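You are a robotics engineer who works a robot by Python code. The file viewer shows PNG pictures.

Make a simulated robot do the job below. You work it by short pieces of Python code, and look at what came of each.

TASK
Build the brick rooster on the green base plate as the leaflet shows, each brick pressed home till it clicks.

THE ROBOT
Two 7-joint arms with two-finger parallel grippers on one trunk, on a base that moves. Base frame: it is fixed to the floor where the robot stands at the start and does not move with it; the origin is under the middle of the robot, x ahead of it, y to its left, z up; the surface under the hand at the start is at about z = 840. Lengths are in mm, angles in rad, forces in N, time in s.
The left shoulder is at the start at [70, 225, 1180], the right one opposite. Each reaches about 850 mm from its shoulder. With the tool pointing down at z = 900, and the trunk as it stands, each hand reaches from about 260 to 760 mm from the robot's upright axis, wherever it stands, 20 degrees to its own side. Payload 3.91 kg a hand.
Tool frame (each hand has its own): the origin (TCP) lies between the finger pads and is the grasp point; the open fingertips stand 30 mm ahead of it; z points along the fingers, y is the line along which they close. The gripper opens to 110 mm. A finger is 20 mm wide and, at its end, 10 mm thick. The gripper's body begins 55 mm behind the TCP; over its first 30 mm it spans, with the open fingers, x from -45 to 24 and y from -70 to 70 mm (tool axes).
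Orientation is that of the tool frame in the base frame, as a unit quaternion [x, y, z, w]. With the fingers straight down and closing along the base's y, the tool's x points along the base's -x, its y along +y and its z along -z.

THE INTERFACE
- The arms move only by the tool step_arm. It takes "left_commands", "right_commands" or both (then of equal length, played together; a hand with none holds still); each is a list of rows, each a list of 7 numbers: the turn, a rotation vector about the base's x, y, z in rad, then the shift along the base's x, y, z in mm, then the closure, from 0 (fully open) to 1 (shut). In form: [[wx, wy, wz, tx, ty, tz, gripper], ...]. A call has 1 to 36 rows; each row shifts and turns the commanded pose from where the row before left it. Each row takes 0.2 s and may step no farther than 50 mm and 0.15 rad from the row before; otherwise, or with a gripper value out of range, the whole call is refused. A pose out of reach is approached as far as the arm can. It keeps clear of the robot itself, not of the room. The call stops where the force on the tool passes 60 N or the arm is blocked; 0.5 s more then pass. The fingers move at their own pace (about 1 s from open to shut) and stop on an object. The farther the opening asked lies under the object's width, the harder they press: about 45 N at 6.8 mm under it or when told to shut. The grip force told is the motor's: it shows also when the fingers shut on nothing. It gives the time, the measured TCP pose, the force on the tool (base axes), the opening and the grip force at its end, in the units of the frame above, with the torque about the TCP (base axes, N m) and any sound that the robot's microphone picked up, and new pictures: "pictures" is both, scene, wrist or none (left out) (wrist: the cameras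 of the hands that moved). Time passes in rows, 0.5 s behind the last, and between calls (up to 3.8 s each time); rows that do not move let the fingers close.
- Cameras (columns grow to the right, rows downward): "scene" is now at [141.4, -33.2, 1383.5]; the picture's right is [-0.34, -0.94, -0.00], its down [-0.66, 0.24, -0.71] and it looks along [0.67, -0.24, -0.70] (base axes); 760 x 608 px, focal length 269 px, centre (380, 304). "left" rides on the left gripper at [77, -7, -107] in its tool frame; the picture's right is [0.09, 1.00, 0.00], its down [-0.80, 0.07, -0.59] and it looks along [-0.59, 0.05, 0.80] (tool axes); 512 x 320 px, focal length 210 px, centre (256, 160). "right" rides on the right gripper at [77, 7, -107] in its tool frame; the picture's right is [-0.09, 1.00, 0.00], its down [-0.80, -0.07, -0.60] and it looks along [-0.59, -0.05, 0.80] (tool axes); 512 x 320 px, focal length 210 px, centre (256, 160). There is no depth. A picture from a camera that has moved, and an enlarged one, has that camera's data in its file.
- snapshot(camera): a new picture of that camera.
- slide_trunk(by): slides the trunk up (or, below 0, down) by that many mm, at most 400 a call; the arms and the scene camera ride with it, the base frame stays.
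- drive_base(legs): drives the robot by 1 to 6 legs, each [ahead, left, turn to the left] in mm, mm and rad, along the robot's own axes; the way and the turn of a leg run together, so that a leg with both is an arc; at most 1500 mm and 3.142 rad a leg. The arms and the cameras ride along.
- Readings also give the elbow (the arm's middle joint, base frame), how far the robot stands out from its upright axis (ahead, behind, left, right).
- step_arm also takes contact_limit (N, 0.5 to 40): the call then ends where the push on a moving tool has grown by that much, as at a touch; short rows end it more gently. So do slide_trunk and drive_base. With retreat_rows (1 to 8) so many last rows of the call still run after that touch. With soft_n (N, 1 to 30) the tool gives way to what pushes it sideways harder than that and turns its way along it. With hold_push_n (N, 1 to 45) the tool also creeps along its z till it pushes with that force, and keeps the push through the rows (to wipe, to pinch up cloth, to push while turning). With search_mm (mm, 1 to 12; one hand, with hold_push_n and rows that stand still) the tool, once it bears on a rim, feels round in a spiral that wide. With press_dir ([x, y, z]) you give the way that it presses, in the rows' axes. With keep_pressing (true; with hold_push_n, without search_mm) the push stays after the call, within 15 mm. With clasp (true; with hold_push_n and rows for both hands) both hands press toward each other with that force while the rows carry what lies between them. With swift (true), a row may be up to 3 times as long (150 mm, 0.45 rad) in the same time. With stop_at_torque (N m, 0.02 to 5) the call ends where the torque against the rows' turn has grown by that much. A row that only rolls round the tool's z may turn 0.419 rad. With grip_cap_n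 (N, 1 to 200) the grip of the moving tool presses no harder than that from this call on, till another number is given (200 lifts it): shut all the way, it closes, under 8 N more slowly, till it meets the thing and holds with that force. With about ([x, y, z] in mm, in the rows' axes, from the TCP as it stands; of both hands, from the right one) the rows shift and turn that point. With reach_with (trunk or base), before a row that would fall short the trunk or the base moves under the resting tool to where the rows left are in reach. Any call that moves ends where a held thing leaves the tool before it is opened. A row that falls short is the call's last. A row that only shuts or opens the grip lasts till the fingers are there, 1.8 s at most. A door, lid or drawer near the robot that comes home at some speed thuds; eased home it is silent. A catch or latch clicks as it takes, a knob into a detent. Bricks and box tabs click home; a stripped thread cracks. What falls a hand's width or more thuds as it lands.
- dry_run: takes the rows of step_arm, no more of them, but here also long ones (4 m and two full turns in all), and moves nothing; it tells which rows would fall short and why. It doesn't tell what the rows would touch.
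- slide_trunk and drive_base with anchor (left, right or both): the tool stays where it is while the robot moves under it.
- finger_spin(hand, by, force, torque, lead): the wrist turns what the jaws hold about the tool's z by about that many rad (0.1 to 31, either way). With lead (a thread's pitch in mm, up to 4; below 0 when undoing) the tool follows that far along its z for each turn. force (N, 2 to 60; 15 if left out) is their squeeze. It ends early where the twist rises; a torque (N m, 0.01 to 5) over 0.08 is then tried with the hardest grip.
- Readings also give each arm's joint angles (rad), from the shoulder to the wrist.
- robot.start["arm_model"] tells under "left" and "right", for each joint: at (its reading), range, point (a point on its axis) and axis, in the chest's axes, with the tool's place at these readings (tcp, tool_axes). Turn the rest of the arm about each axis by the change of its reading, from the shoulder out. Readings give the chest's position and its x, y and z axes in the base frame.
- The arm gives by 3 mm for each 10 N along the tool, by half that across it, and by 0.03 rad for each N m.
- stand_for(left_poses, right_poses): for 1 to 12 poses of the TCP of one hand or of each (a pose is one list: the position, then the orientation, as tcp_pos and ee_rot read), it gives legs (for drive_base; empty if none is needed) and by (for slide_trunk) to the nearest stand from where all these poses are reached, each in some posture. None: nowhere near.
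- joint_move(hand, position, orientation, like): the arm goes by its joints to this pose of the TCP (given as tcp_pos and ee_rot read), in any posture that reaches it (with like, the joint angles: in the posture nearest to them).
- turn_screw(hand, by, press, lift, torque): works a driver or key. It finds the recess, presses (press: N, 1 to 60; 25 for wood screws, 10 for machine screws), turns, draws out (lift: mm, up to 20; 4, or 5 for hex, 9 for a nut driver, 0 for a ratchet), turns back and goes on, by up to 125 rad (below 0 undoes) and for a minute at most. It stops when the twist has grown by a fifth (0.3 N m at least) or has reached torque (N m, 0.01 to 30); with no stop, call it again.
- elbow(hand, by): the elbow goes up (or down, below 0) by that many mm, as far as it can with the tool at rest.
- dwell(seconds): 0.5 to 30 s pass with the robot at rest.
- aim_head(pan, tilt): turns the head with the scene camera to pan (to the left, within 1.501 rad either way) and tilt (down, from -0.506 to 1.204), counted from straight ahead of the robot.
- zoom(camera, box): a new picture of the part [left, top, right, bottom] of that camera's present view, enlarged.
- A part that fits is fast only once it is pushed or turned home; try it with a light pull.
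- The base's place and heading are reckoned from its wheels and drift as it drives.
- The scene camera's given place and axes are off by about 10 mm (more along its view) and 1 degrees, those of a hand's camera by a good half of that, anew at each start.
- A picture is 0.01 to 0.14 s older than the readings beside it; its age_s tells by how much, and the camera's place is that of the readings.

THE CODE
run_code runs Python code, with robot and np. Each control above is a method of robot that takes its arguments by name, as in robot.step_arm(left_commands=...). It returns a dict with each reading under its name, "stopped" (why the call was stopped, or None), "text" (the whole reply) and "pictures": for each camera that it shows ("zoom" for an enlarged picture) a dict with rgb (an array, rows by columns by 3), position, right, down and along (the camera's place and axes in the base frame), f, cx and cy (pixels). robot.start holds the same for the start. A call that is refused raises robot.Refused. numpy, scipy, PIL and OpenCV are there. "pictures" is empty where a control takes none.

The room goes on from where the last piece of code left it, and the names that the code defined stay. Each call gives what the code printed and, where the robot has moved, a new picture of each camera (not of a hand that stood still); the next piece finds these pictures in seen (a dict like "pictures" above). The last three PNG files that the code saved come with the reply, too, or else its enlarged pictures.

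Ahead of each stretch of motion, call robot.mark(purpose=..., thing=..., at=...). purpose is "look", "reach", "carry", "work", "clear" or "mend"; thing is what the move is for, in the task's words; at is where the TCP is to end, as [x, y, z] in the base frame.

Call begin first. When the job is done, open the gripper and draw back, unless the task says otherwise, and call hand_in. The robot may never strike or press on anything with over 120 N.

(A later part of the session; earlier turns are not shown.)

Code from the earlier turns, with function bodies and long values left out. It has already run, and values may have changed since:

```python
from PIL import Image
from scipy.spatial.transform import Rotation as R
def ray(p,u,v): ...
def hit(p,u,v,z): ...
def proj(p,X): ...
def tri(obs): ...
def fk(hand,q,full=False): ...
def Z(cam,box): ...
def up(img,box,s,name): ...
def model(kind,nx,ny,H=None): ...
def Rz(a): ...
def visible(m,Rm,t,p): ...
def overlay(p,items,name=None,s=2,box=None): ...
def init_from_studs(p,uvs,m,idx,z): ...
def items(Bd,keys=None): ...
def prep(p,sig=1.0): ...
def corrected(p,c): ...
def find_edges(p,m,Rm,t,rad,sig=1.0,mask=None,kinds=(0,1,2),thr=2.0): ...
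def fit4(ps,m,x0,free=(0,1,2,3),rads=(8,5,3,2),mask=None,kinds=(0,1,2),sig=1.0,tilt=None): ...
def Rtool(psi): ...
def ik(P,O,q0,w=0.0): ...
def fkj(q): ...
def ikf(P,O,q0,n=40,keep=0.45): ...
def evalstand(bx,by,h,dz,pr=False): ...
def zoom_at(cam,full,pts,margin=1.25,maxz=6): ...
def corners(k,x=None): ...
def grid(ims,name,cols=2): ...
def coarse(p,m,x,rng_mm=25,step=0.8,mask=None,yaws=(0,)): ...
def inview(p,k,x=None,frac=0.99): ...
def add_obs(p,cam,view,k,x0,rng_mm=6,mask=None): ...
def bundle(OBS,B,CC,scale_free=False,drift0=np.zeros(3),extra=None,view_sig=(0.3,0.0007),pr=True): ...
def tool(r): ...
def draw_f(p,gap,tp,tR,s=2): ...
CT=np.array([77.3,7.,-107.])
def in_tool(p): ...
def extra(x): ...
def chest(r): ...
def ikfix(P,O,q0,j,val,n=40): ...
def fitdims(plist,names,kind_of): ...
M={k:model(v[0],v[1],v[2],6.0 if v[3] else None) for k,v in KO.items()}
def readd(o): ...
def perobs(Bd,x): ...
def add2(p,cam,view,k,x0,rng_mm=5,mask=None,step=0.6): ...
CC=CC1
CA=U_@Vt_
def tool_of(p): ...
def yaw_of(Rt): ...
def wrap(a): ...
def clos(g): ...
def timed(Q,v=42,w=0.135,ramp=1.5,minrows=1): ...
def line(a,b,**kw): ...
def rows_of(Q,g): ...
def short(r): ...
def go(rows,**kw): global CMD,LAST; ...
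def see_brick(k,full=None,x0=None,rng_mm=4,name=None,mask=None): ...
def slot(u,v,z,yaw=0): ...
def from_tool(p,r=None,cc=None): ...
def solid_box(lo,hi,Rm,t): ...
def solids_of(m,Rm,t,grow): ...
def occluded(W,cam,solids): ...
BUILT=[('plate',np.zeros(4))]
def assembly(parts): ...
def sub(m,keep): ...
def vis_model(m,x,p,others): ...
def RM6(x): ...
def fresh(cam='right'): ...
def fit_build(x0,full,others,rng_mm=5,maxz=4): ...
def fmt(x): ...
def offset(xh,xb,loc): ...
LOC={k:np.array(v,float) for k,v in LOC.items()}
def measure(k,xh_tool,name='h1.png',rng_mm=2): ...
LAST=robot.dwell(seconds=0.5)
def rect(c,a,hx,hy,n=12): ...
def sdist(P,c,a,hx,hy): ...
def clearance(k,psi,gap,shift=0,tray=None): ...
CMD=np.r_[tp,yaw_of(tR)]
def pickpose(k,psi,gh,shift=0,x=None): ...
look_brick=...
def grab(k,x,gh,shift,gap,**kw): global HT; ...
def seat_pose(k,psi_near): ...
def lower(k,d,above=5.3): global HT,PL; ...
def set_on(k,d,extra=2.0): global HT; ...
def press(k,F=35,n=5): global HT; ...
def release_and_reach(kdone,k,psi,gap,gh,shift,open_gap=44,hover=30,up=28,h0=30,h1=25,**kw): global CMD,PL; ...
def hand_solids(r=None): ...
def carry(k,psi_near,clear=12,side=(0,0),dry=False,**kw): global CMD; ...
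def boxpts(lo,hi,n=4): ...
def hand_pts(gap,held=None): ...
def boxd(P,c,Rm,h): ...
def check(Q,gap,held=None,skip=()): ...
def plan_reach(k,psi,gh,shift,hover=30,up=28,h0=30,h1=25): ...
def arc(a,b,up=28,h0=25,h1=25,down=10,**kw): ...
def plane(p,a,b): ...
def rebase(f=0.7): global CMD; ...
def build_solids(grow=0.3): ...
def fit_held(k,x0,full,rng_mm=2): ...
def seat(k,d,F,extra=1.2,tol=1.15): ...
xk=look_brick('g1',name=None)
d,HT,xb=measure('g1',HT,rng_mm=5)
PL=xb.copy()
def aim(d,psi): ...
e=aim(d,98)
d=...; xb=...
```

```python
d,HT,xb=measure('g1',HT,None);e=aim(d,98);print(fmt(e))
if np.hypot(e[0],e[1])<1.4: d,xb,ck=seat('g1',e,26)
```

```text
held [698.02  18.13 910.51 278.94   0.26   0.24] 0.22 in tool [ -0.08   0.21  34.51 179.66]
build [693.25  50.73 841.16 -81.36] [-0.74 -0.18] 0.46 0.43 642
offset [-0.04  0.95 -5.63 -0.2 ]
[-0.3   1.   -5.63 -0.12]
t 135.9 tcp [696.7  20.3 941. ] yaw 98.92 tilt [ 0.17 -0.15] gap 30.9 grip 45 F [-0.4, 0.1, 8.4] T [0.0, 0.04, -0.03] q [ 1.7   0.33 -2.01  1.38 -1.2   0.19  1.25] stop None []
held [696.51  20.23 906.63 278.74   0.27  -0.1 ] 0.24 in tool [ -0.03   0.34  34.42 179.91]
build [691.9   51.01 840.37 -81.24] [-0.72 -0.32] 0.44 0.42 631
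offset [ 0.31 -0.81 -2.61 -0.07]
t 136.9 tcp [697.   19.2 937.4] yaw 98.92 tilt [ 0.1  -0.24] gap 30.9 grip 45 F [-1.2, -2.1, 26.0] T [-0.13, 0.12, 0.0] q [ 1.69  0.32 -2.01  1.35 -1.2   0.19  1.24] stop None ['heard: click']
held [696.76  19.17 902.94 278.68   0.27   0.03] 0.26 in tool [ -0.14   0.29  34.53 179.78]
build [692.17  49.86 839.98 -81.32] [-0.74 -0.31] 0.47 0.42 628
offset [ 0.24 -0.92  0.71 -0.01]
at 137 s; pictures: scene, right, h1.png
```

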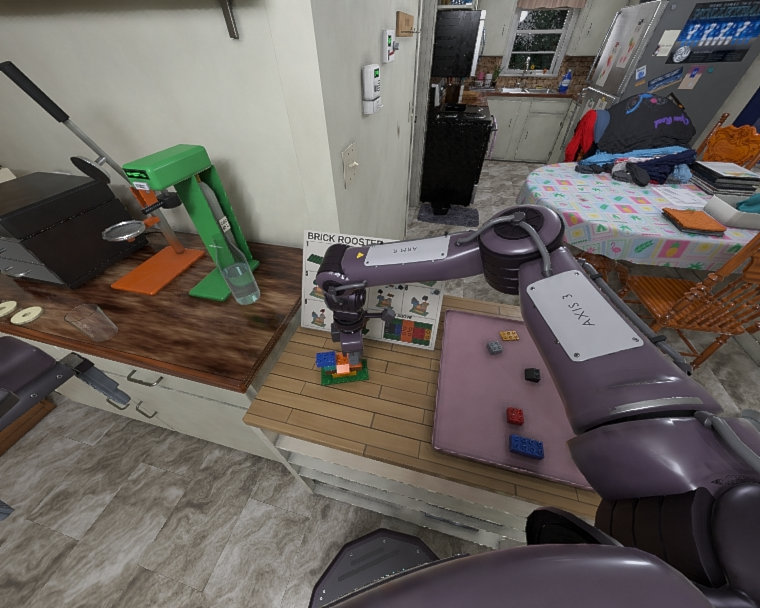

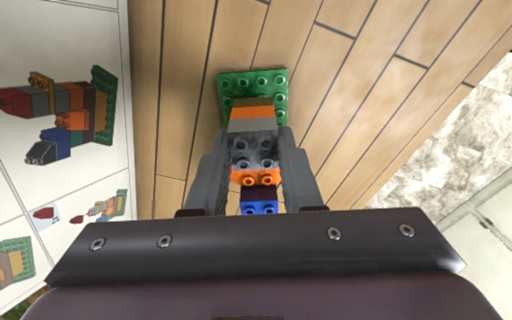

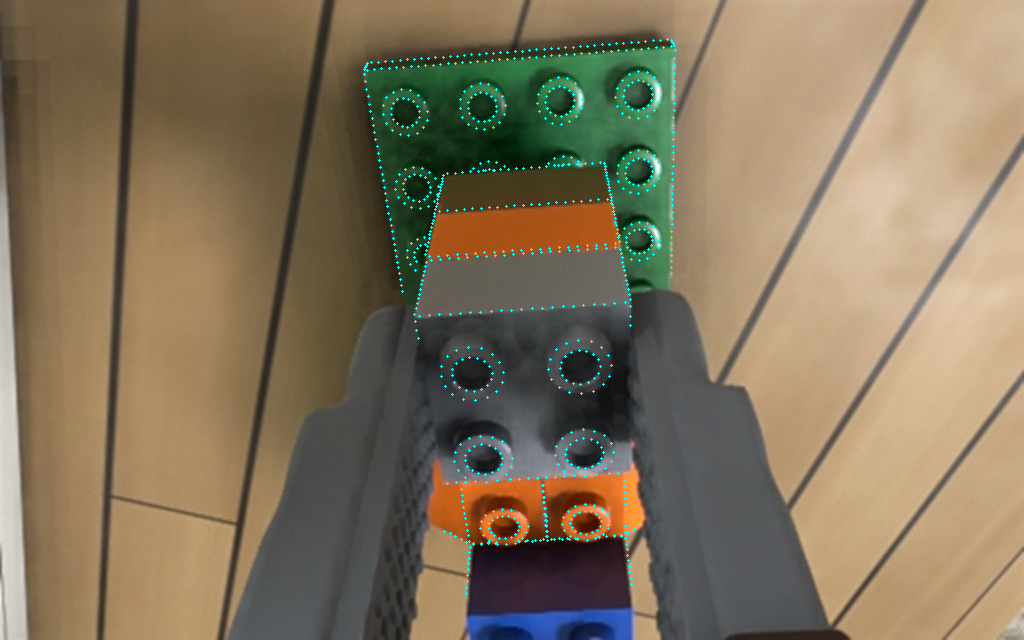

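```python
def offset6(xh,xb6,loc):
    Rb=RM6(xb6);t=xb6[:3]+Rb@loc[:3];dyaw=wrap(xb6[3]+loc[3]-xh[3]);tp=tool(LAST)[0]
    dd=t-(tp+Rz(dyaw)@(xh[:3]-tp));Rt=R.from_rotvec([xb6[4],xb6[5],0]).as_matrix()
    return np.r_[Rt.T@dd,dyaw]
def measure(k,xh_tool,name='h1.png',rng_mm=2):
    full=fresh();tp,tR=tool(LAST);xh0=np.r_[tp+tR@xh_tool[:3],yaw_of(tR)+xh_tool[3]]
    xh,xh6,e,e6,pch,mh=fit_held(k,xh0,full);ht=np.r_[tR.T@(xh[:3]-tp),wrap(xh[3]-yaw_of(tR))];print('held',fmt(xh6),round(e6,2),'in tool',fmt(ht))
    oth=hand_solids()+solids_of(M[k],Rz(xh[3]),xh[:3],0.7)
    xb,xb6,e,e6,pcb,mb,n=fit_build(PL,full,oth,rng_mm);print('build',fmt(xb),fmt(xb6)[4:],round(e,2),round(e6,2),n)
    overlay(pcb,[(mb,RM6(xb6),xb6[:3]),(mh,Rz(xh[3]),xh[:3])],name or 'h1.png',s=2)
    d4=offset(xh,xb,LOC[k]);d=offset6(xh,xb6,LOC[k]);print('offset',fmt(d),'(level fit',fmt(d4),')');return d,ht,xb
CC0=CC['right'].copy()
def trim(deg):
    # turn the camera about the tool's y through the usual held-brick place, so that the held pose stays
    p0=dict(position=CT,right=CA[0],down=CA[1],along=CA[2]);q=corrected(p0,CC0)
    Rr=R.from_rotvec([0,np.radians(deg),0]).as_matrix();piv=np.array([0,0,20.])
    pos=piv+Rr@(q['position']-piv);A2=Rr@np.array([q['right'],q['down'],q['along']]).T
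    return np.r_[R.from_matrix(CA@A2).as_rotvec(),CA@(pos-CT)]
for dg in (0,-0.4):
    CC['right']=trim(dg);print(dg);_=measure('g1',HT)
```

```text
0
held [696.76  19.18 902.94 278.68   0.28   0.02] 0.24 in tool [ -0.14   0.29  34.54 179.78]
build [692.16  49.85 839.99 -81.31] [-0.75 -0.31] 0.48 0.42 634
offset [ 0.04 -0.18  0.47 -0.25] (level fit [ 0.24 -0.93  0.73 -0.01] )
-0.4
held [696.74  19.27 902.95 278.68   0.67   0.09] 0.24 in tool [ -0.23   0.28  34.65 179.78]
build [692.15  50.44 839.78 -81.4 ] [-0.47 -0.25] 0.56 0.41 671
offset [ 0.04 -0.09  0.59 -0.25] (level fit [ 0.19 -0.44  0.64 -0.1 ] )
at 137 s; pictures: h1.png
```

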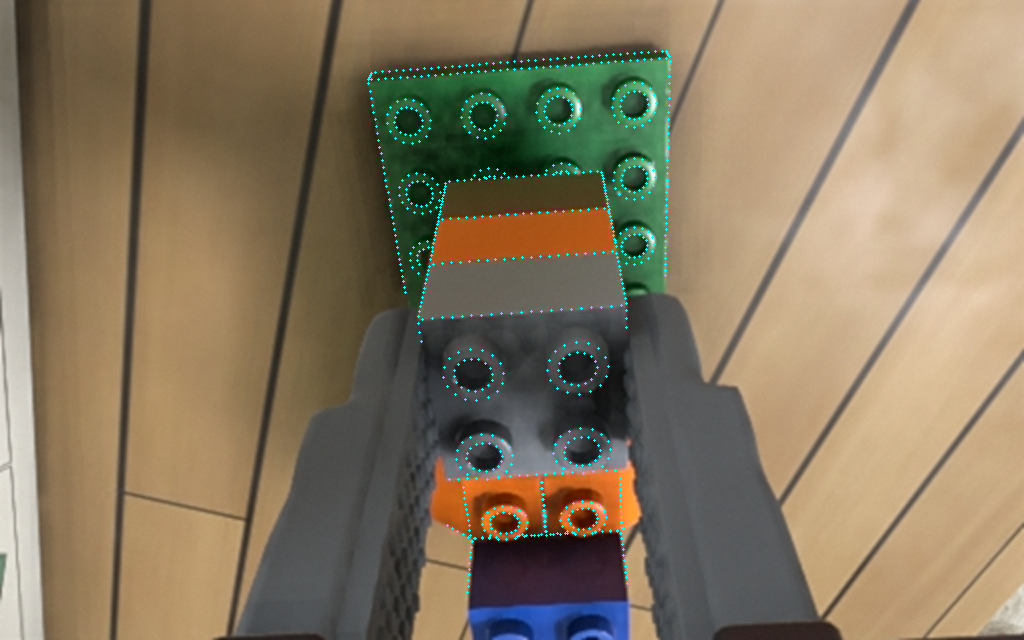

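```python
CC['right']=trim(-0.2)
def aim(d,psi):
    f=np.array([np.cos(np.radians(psi)),np.sin(np.radians(psi))]);e=d.copy();e[:2]+=0.2*f-[0.15,0.25];e[3]*=0.6;return e
PL=np.array([692.5,50.6,840.3,np.radians(-81.4)]);BUILT.append(('g1',LOC['g1']))
check(plan_reach('black',253,34,2,up=30,h0=22,h1=28),48,skip=('black','g1'))
xk=release_and_reach('g1','black',253,48,34,2,up=30,h0=22,h1=28,open_gap=44)
```

```text
clear [((5.7, 0.0), 'B_os1'), ((5.9, 0.0), 'B_os2'), ((7.8, 0.0), 'B_o22'), ((19.9, 0.0), 'B_brown'), ((35.6, 0.0), 'B_b23'), ((38.3, 0.0), 'B_y24')] leaflet (68.2, 12.5) zmax 973.0
23 [697.    19.2  937.4   98.92] -> [ 684.19 -451.61  909.24  253.11] every row is in reach
t 138.0 tcp [698.8  18.9 936.6] yaw 99.17 tilt [-0.14 -0.34] gap 43.7 grip 0 F [-0.4, -0.5, -0.3] T [-0.01, 0.01, -0.02] q [ 1.69  0.33 -2.01  1.37 -1.2   0.18  1.25] stop None []
t 143.1 tcp [ 683.9 -452.9  908.8] yaw -106.99 tilt [ 0.16 -0.02] gap 47.5 grip 0 F [-0.5, 0.1, 0.1] T [0.02, 0.0, 0.01] q [ 1.98  1.57 -2.29  1.6  -1.25 -0.01 -2.46] stop None []
black [ 683.65 -453.59  844.6    73.03] vs map [ 0.04 -0.06 -0.64 -0.08] 0.25 192
at 143 s; pictures: scene, right, h1.png
```

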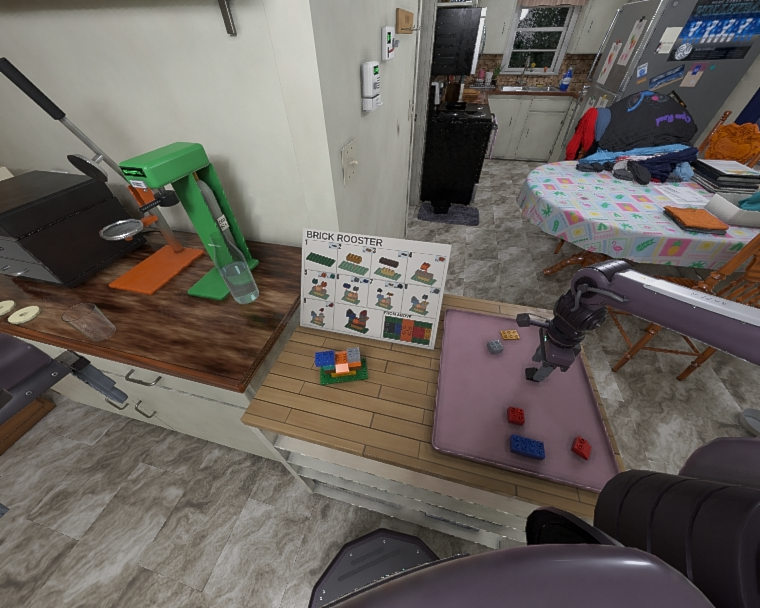

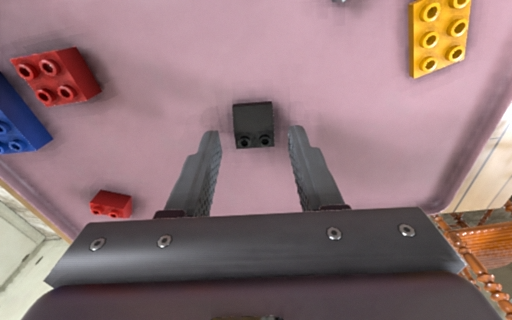

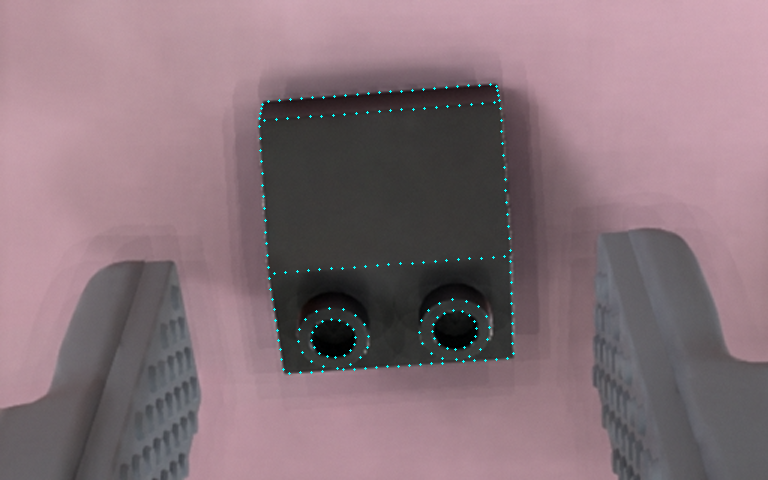

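```python
xk=look_brick('black',name=None)
grab('black',xk,34,2,46)
if 28<LAST['right_finger_gap']<33:
    rebase(0.5)
    kw=dict(side=(0,0),up=30,h0=35,h1=25,down=12,ramp=2.8)
    Q=carry('black',98,dry=True,**kw);check(Q,31,'black')
    _=carry('black',98,**kw)
```

```text
black [ 683.65 -453.59  844.61   73.04] vs map [ 0.04 -0.06 -0.63 -0.07] 0.25 193
move [  0.05   1.32 -30.19   0.41]
t 146.2 tcp [ 683.2 -450.   879. ] yaw -106.67 tilt [0.09 0.07] gap 30.7 grip 45 F [0.7, -0.6, 0.7] T [0.04, 0.0, 0.0] q [ 1.9   1.52 -2.33  1.58 -1.13  0.02 -2.45] stop None []
held [ 682.72 -452.18  844.32   72.87    0.33    0.14] 0.34 in tool [ -2.28   0.19  34.6  179.69]
24 [ 683.72 -450.15  879.02  253.52] -> [685.86  95.84 969.7   98.91] every row is in reach
clear [((7.6, 24.0), 'B_b23'), ((21.6, 17.8), 'B_g1'), ((26.8, 24.0), 'B_teal'), ((31.3, 24.0), 'B_os1'), ((31.3, 24.0), 'B_os2'), ((40.5, 17.8), 'B_o22')] leaflet (73.0, 10.2) zmax 987.0
24 [ 683.72 -450.15  879.02  253.52] -> [685.86  95.84 969.7   98.91] every row is in reach
t 151.8 tcp [687.1 100.  967.4] yaw 98.76 tilt [-0.25  0.06] gap 30.7 grip 44 F [0.0, -1.5, 0.4] T [-0.02, 0.01, 0.01] q [ 1.74  0.07 -2.02  1.16 -1.23  0.33  1.31] stop None []
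at 152 s; pictures: scene, right, h2.png
```

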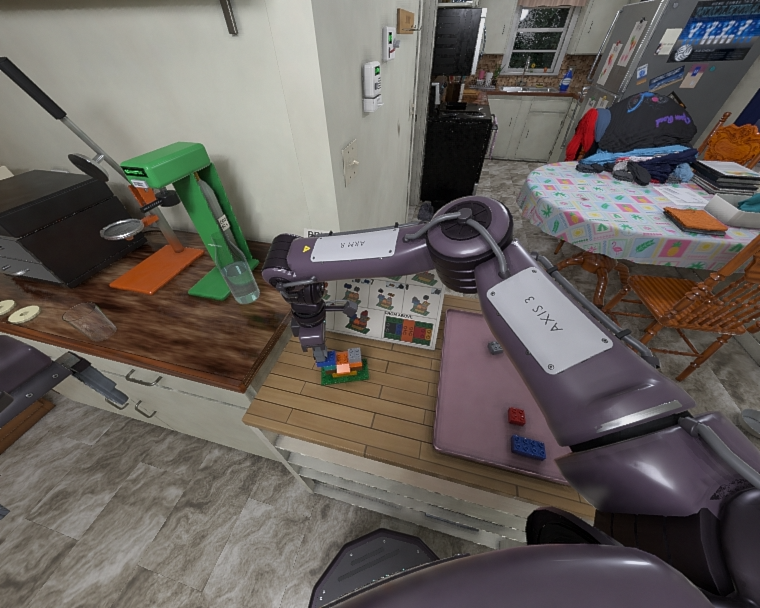

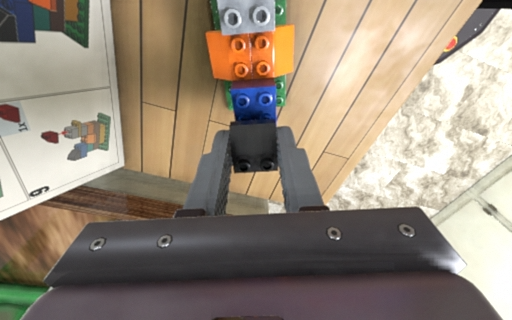

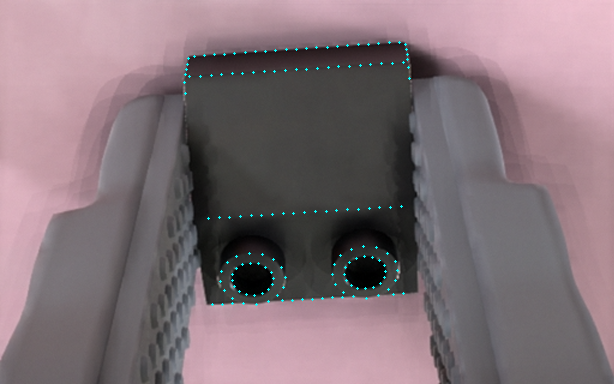

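```python
d,HT,xb=measure('black',HT,rng_mm=5)
```

```text
held [686.54 102.11 932.81 278.22  -0.1   -0.23] 0.4 in tool [ -2.13   0.14  34.58 179.6 ]
build [692.37  50.92 839.71 -81.22] [-0.17  0.01] 0.45 0.42 888
offset [ -1.42  -3.74 -10.25   0.41] (level fit [ -1.43  -3.77 -10.32   0.41] )
at 152 s; pictures: h1.png
```

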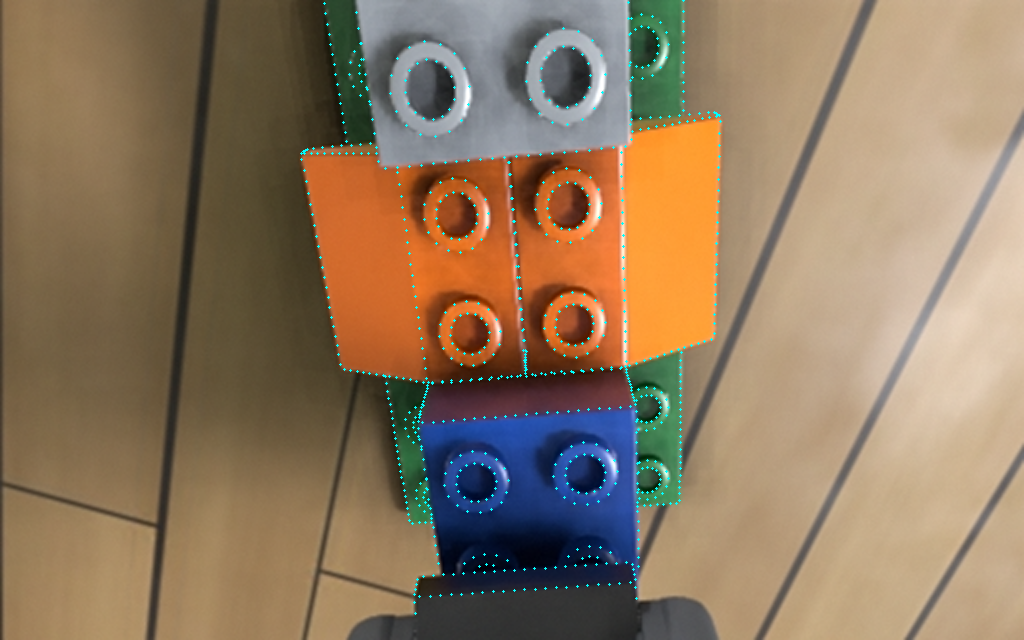

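```python
PL=xb.copy()
go([[0,0,0,0,0,-1.0,1],[0,0,0,0,0,-1.0,1]],contact_limit=6);print(fmt(CMD))
d,HT,xb=measure('black',HT,rng_mm=3)
```

```text
t 153.2 tcp [687.6  97.3 966.4] yaw 98.76 tilt [-0.25  0.06] gap 30.7 grip 45 F [0.3, -0.2, -0.2] T [0.02, 0.01, 0.01] q [ 1.74  0.08 -2.02  1.18 -1.23  0.32  1.31] stop None []
[685.86  95.84 967.7   98.91]
held [687.03  99.42 931.81 278.27  -0.04  -0.2 ] 0.4 in tool [ -2.12   0.14  34.58 179.64]
build [692.39  51.25 840.39 -81.21] [-0.11 -0.  ] 0.43 0.42 863
offset [-1.9  -0.7  -8.6   0.36] (level fit [-1.92 -0.72 -8.63  0.39] )
at 153 s; pictures: scene, right, h1.png
```

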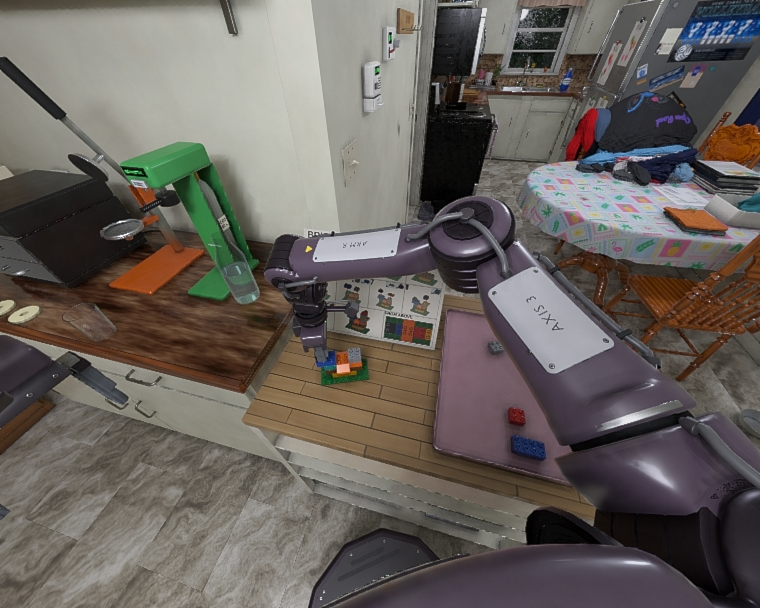

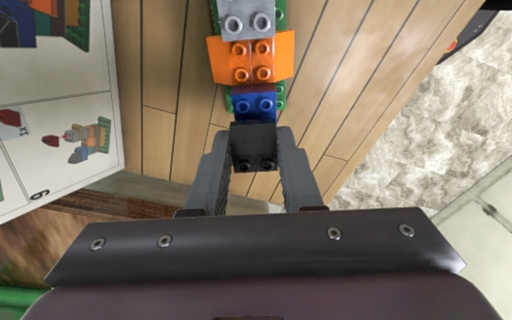

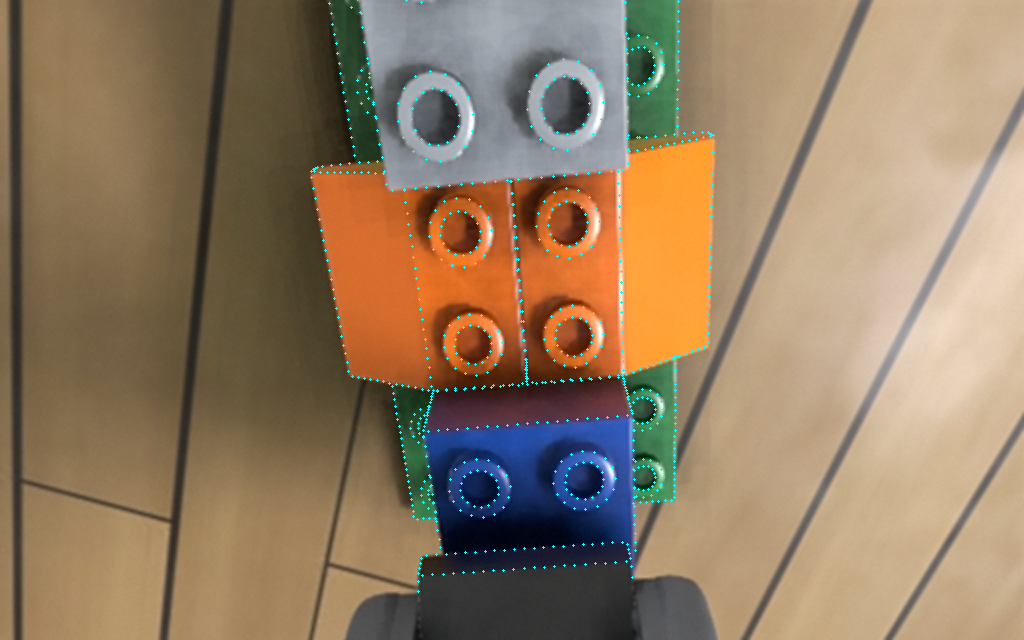

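```python
d,xb=lower('black',d+[0,0.3,0,0],5.0)
```

```text
t 154.1 tcp [684.4  97.4 962.8] yaw 99.33 tilt [-0.16 -0.01] gap 30.7 grip 45 F [-0.4, 0.2, 0.4] T [0.0, 0.02, 0.03] q [ 1.74  0.08 -2.02  1.18 -1.22  0.32  1.31] stop None []
held [683.88  99.44 928.24 278.83  -0.11  -0.29] 0.34 in tool [ -2.11   0.15  34.55 179.68]
build [691.4   52.28 839.67 -81.12] [-0.14 -0.08] 0.46 0.42 840
offset [ 0.15  0.27 -5.79 -0.14] (level fit [ 0.17  0.25 -5.79 -0.13] )
at 154 s; pictures: scene, right, h1.png
```

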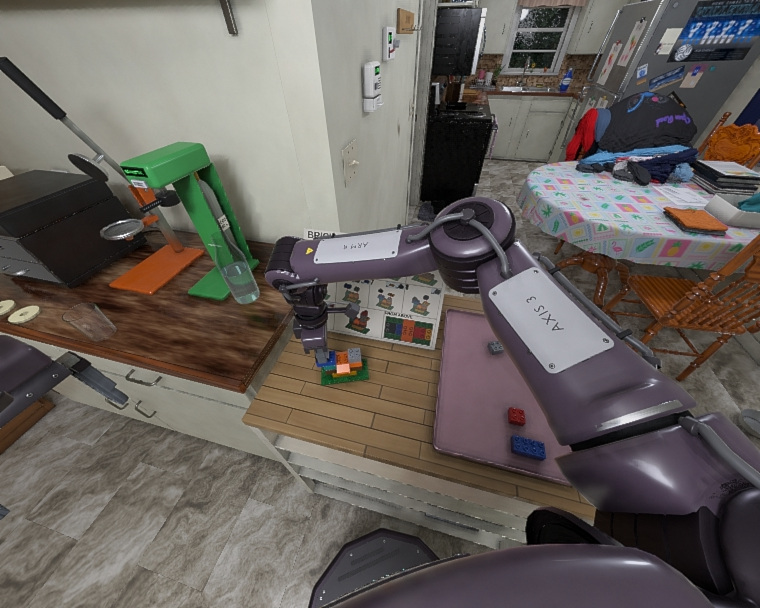

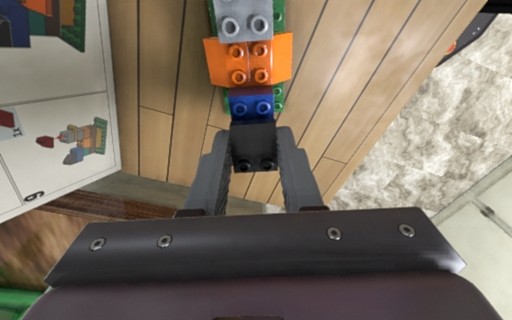

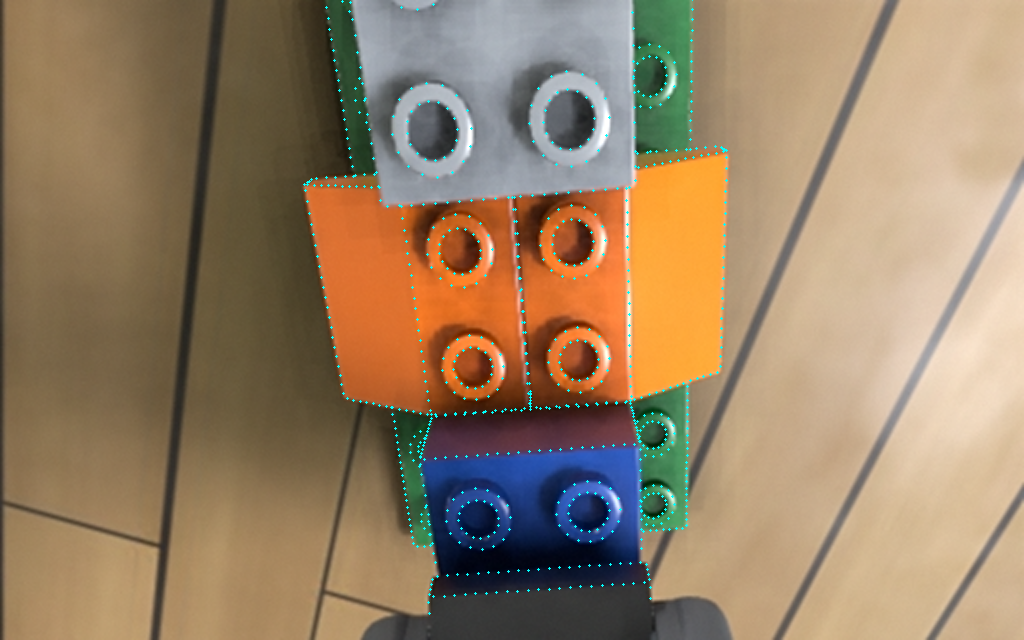

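```python
d,xb,ck=seat('black',np.array([0.0,0.4,-5.8,0]),15)
```

```text
t 155.5 tcp [684.5  96.7 960.8] yaw 99.08 tilt [0.16 0.01] gap 30.7 grip 45 F [-2.2, -0.4, 8.4] T [-0.05, -0.05, -0.03] q [ 1.73  0.08 -2.02  1.17 -1.22  0.31  1.31] stop None []
held [684.18  98.77 926.26 278.52   0.04  -0.62] 0.33 in tool [ -2.1    0.24  34.52 179.87]
build [691.94  51.07 840.8  -81.4 ] [-0.19 -0.13] 0.47 0.46 818
offset [ 0.67 -0.21 -2.7  -0.34] (level fit [ 0.72 -0.22 -2.68 -0.35] )
t 156.5 tcp [684.8  96.7 960.7] yaw 99.08 tilt [-0.09  0.07] gap 30.7 grip 46 F [-2.6, -1.0, 15.2] T [-0.08, 0.11, 0.01] q [ 1.73  0.07 -2.02  1.16 -1.22  0.32  1.3 ] stop None []
held [684.31  98.81 926.15 278.54   0.05  -0.34] 0.35 in tool [ -2.1    0.18  34.55 179.7 ]
build [691.94  51.06 840.75 -81.31] [-0.09  0.04] 0.45 0.46 818
offset [ 0.48 -0.28 -2.55 -0.11] (level fit [ 0.45 -0.28 -2.61 -0.09] )
at 157 s; pictures: scene, right, h1.png
```

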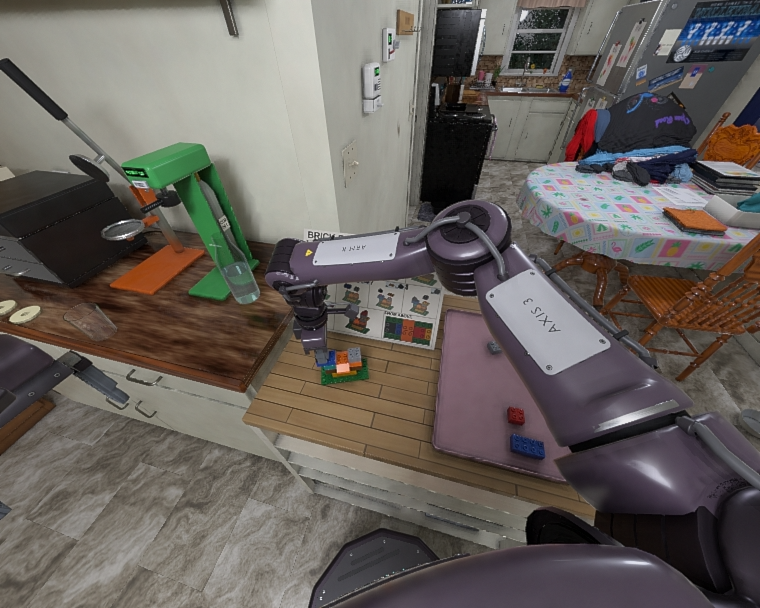

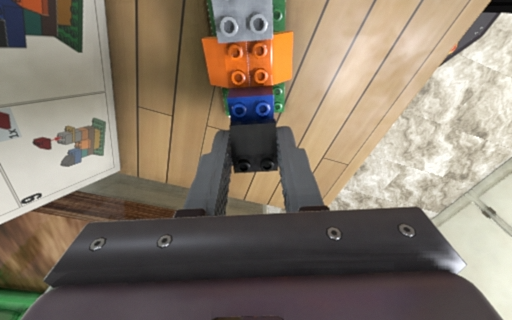

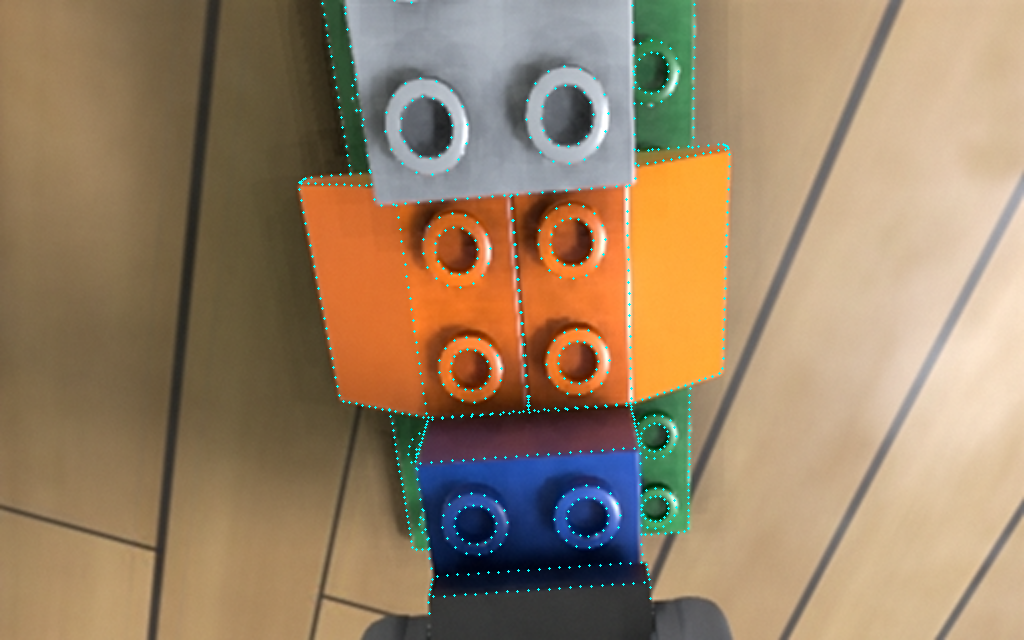

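```python
d,xb,ck=press('black',21,4)
```

```text
t 157.5 tcp [684.8  96.8 960.6] yaw 99.08 tilt [-0.09  0.07] gap 30.7 grip 45 F [-2.7, -1.6, 21.1] T [-0.15, 0.15, 0.0] q [ 1.72  0.07 -2.02  1.15 -1.22  0.32  1.3 ] stop None []
held [684.32  98.9  926.05 278.51  -0.    -0.38] 0.35 in tool [ -2.1    0.18  34.54 179.69]
build [691.96  51.13 840.71 -81.28] [-0.12  0.04] 0.45 0.45 817
offset [ 0.46 -0.31 -2.52 -0.06] (level fit [ 0.45 -0.32 -2.55 -0.05] )
at 158 s; pictures: scene, h1.png
```

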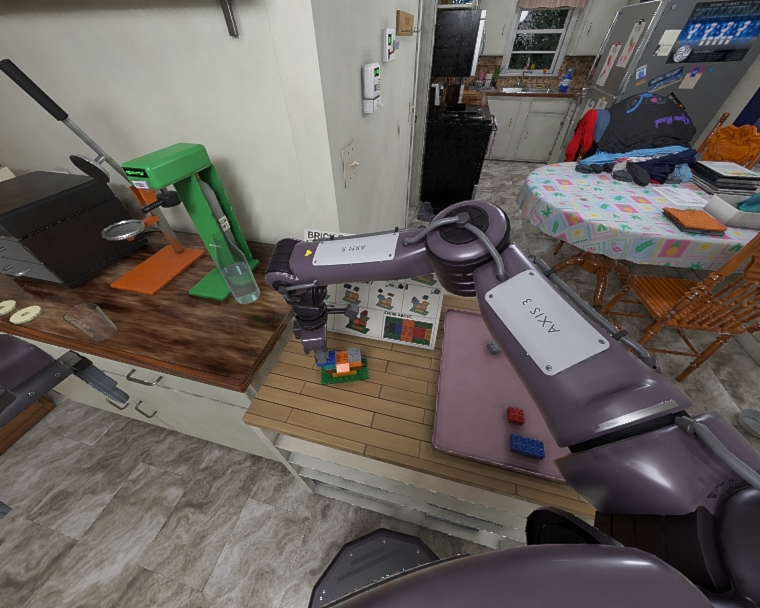

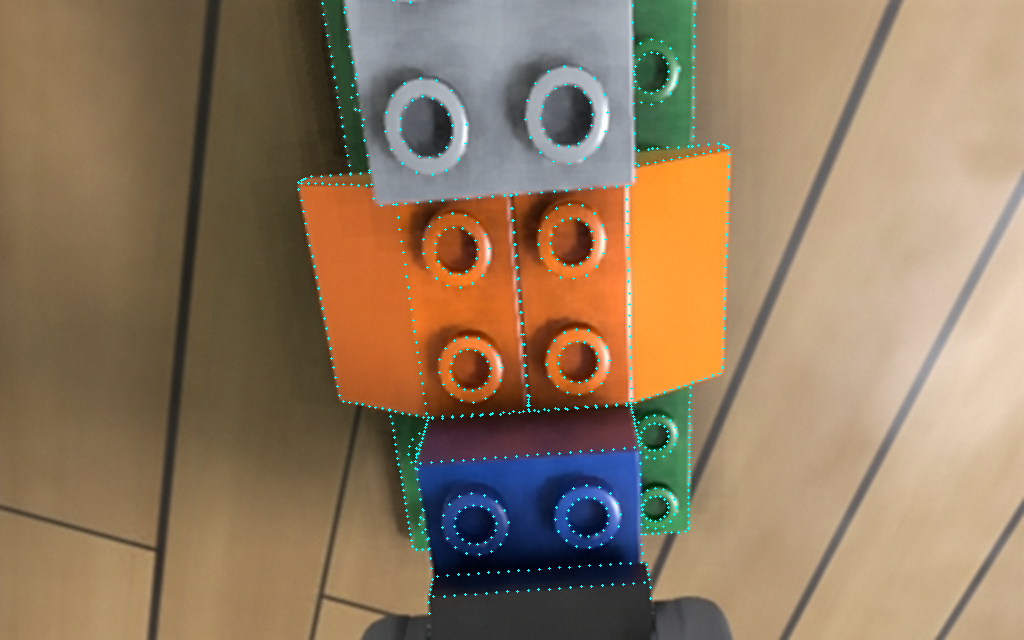

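```python
r=go([[0,0,0,0.5,0.3,0,1]]+[[0,0,0,0,0,0,1]]*3,hold_push_n=26);d,HT,xb=measure('black',HT)
```

```text
t 158.5 tcp [684.7  96.9 960.6] yaw 99.01 tilt [-0.09  0.07] gap 30.7 grip 45 F [-2.8, -1.7, 26.9] T [-0.16, 0.2, 0.02] q [ 1.72  0.07 -2.03  1.15 -1.22  0.32  1.29] stop None []
held [684.24  98.99 926.06 278.4   -0.05  -0.48] 0.34 in tool [ -2.09   0.2   34.52 179.72]
build [691.81  51.2  840.76 -81.36] [-0.14 -0.07] 0.48 0.42 807
offset [ 0.46 -0.32 -2.48 -0.09] (level fit [ 0.47 -0.33 -2.52 -0.08] )
at 159 s; pictures: scene, h1.png
```

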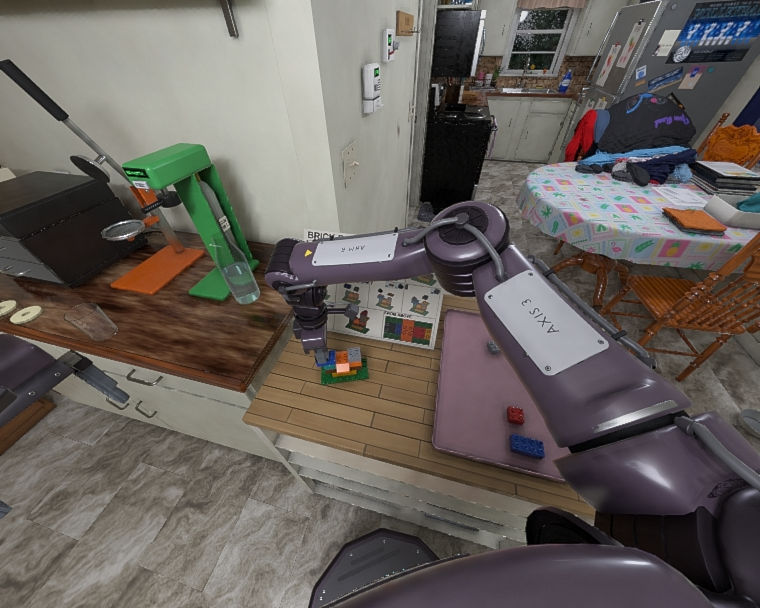

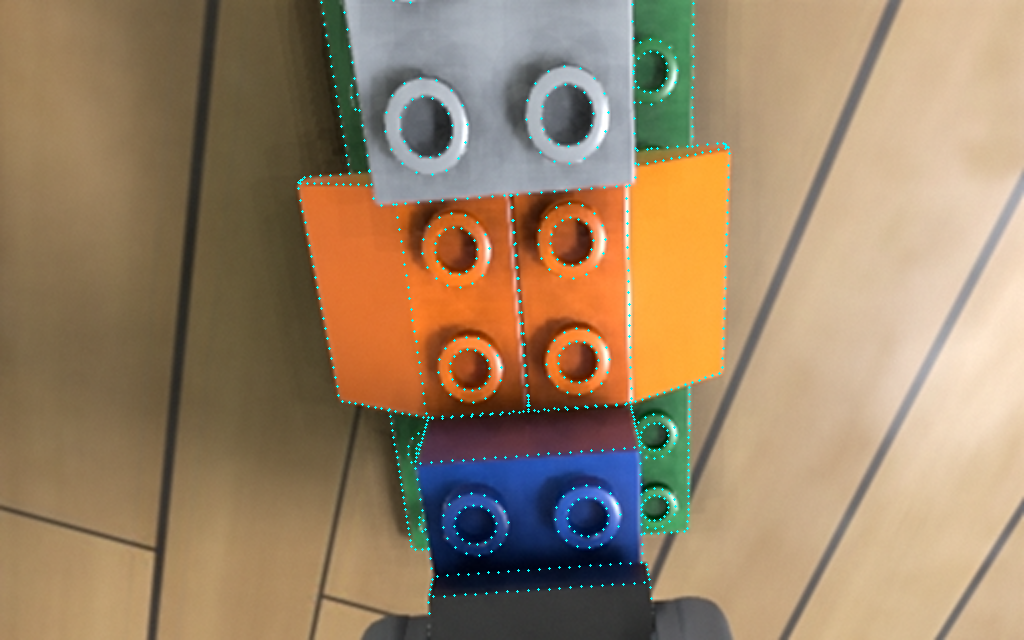

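```python
sc=fresh('scene');ps_=Z('scene',[303,338,343,370]);Image.fromarray(np.clip(255*(ps_['rgb']/255.)**0.6,0,255).astype(np.uint8)).save('h2.png')
pr_=from_tool(Z('right',[210,100,298,155]));pr2=from_tool(Z('right',[210,128,298,183]))
tp,tR=tool(LAST);xh=np.r_[tp+tR@HT[:3],yaw_of(tR)+HT[3]]
ims=[]
for q in (pr_,pr2):
    q2=dict(q);q2['rgb']=np.clip(255*(q['rgb']/255.)**0.5,0,255).astype(np.uint8)
    ims.append(overlay(q2,[(M['black'],Rz(xh[3]),xh[:3]),(M['b23'],Rz(xb[3]),xb[:3]+Rz(xb[3])@LOC['b23'][:3])],s=2.2))
grid(ims,'h3.png',1)
```

```text
at 159 s; pictures: h2.png, h3.png
```

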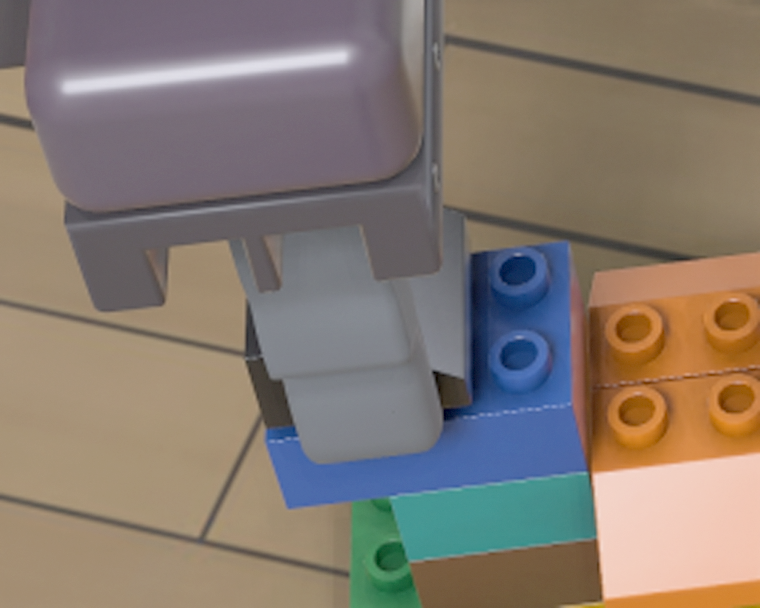

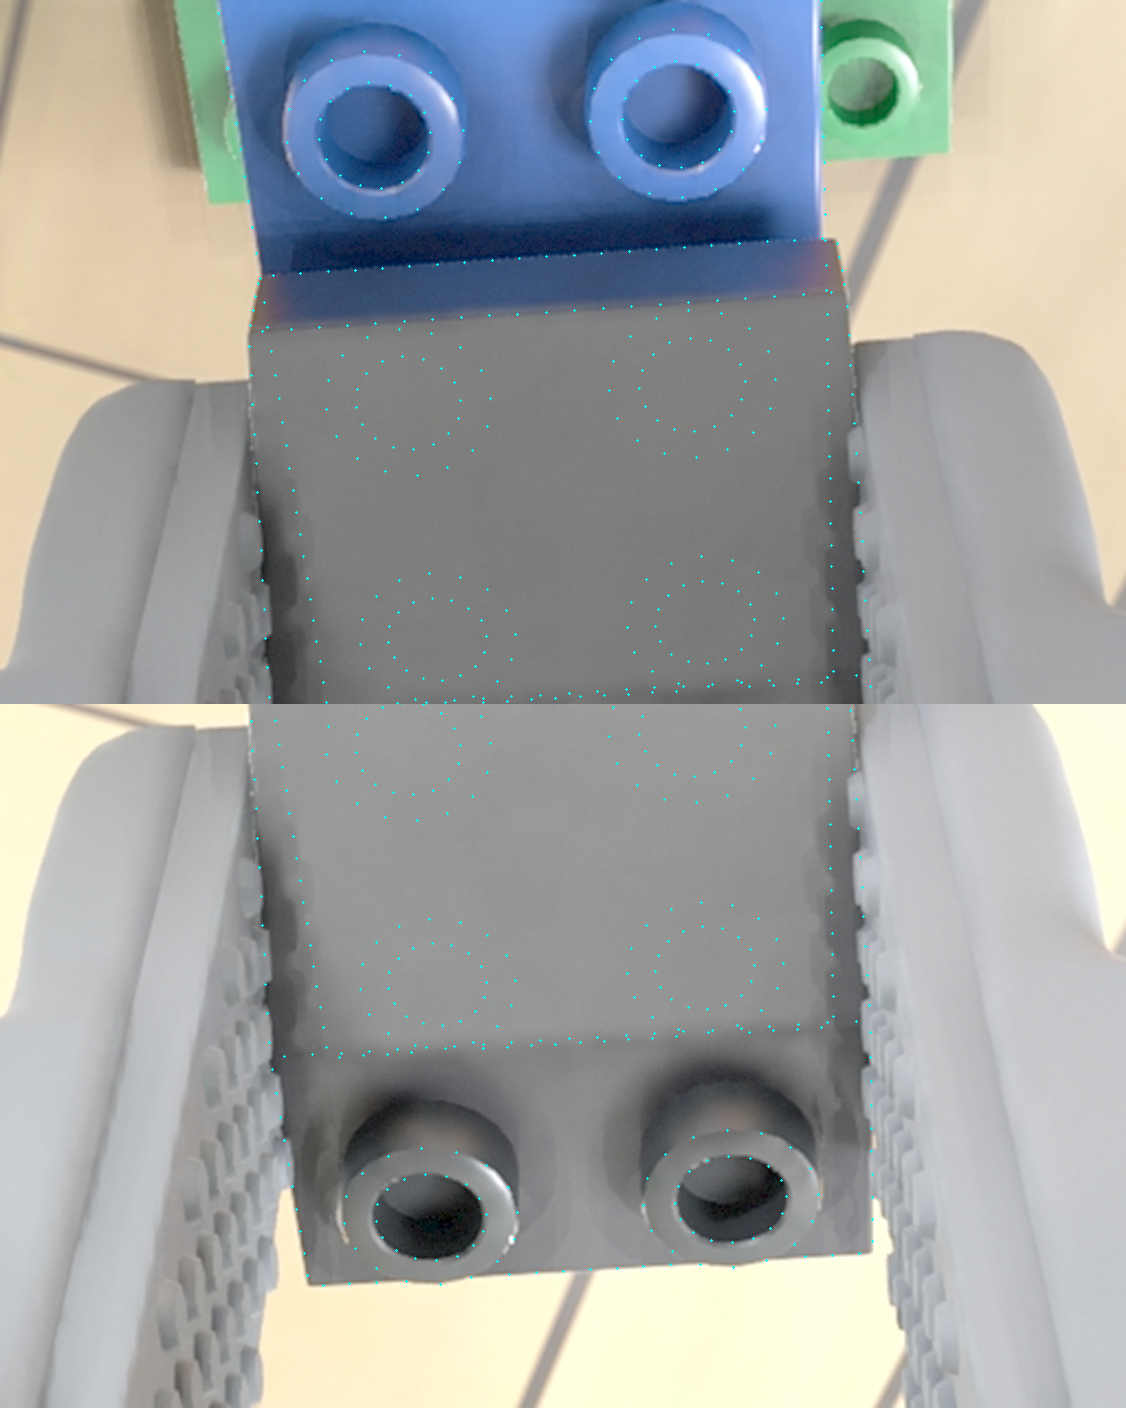

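```python
robot.mark(purpose="mend",thing="black slope caught on the stud edges",at=[685.2,97,960.])
go([[0,0,0,0,0,4.5,1],[0,0,0,0,0,3.8,1],[0,0,0,0,0,2.0,1]]);d,HT,xb=measure('black',HT)
```

```text
t 159.4 tcp [686.   97.1 960.7] yaw 99.24 tilt [-0.17  0.15] gap 30.7 grip 46 F [-1.7, 0.4, 4.5] T [0.06, 0.1, 0.04] q [ 1.73  0.08 -2.02  1.17 -1.22  0.31  1.3 ] stop None []
held [685.44  99.27 926.15 278.8    0.17  -0.16] 0.35 in tool [ -2.09   0.17  34.55 179.7 ]
build [692.77  51.48 840.83 -81.31] [-0.   -0.07] 0.45 0.42 834
offset [ 0.1  -0.29 -2.55 -0.26] (level fit [ 0.12 -0.3  -2.52 -0.26] )
at 159 s; pictures: scene, h1.png
```

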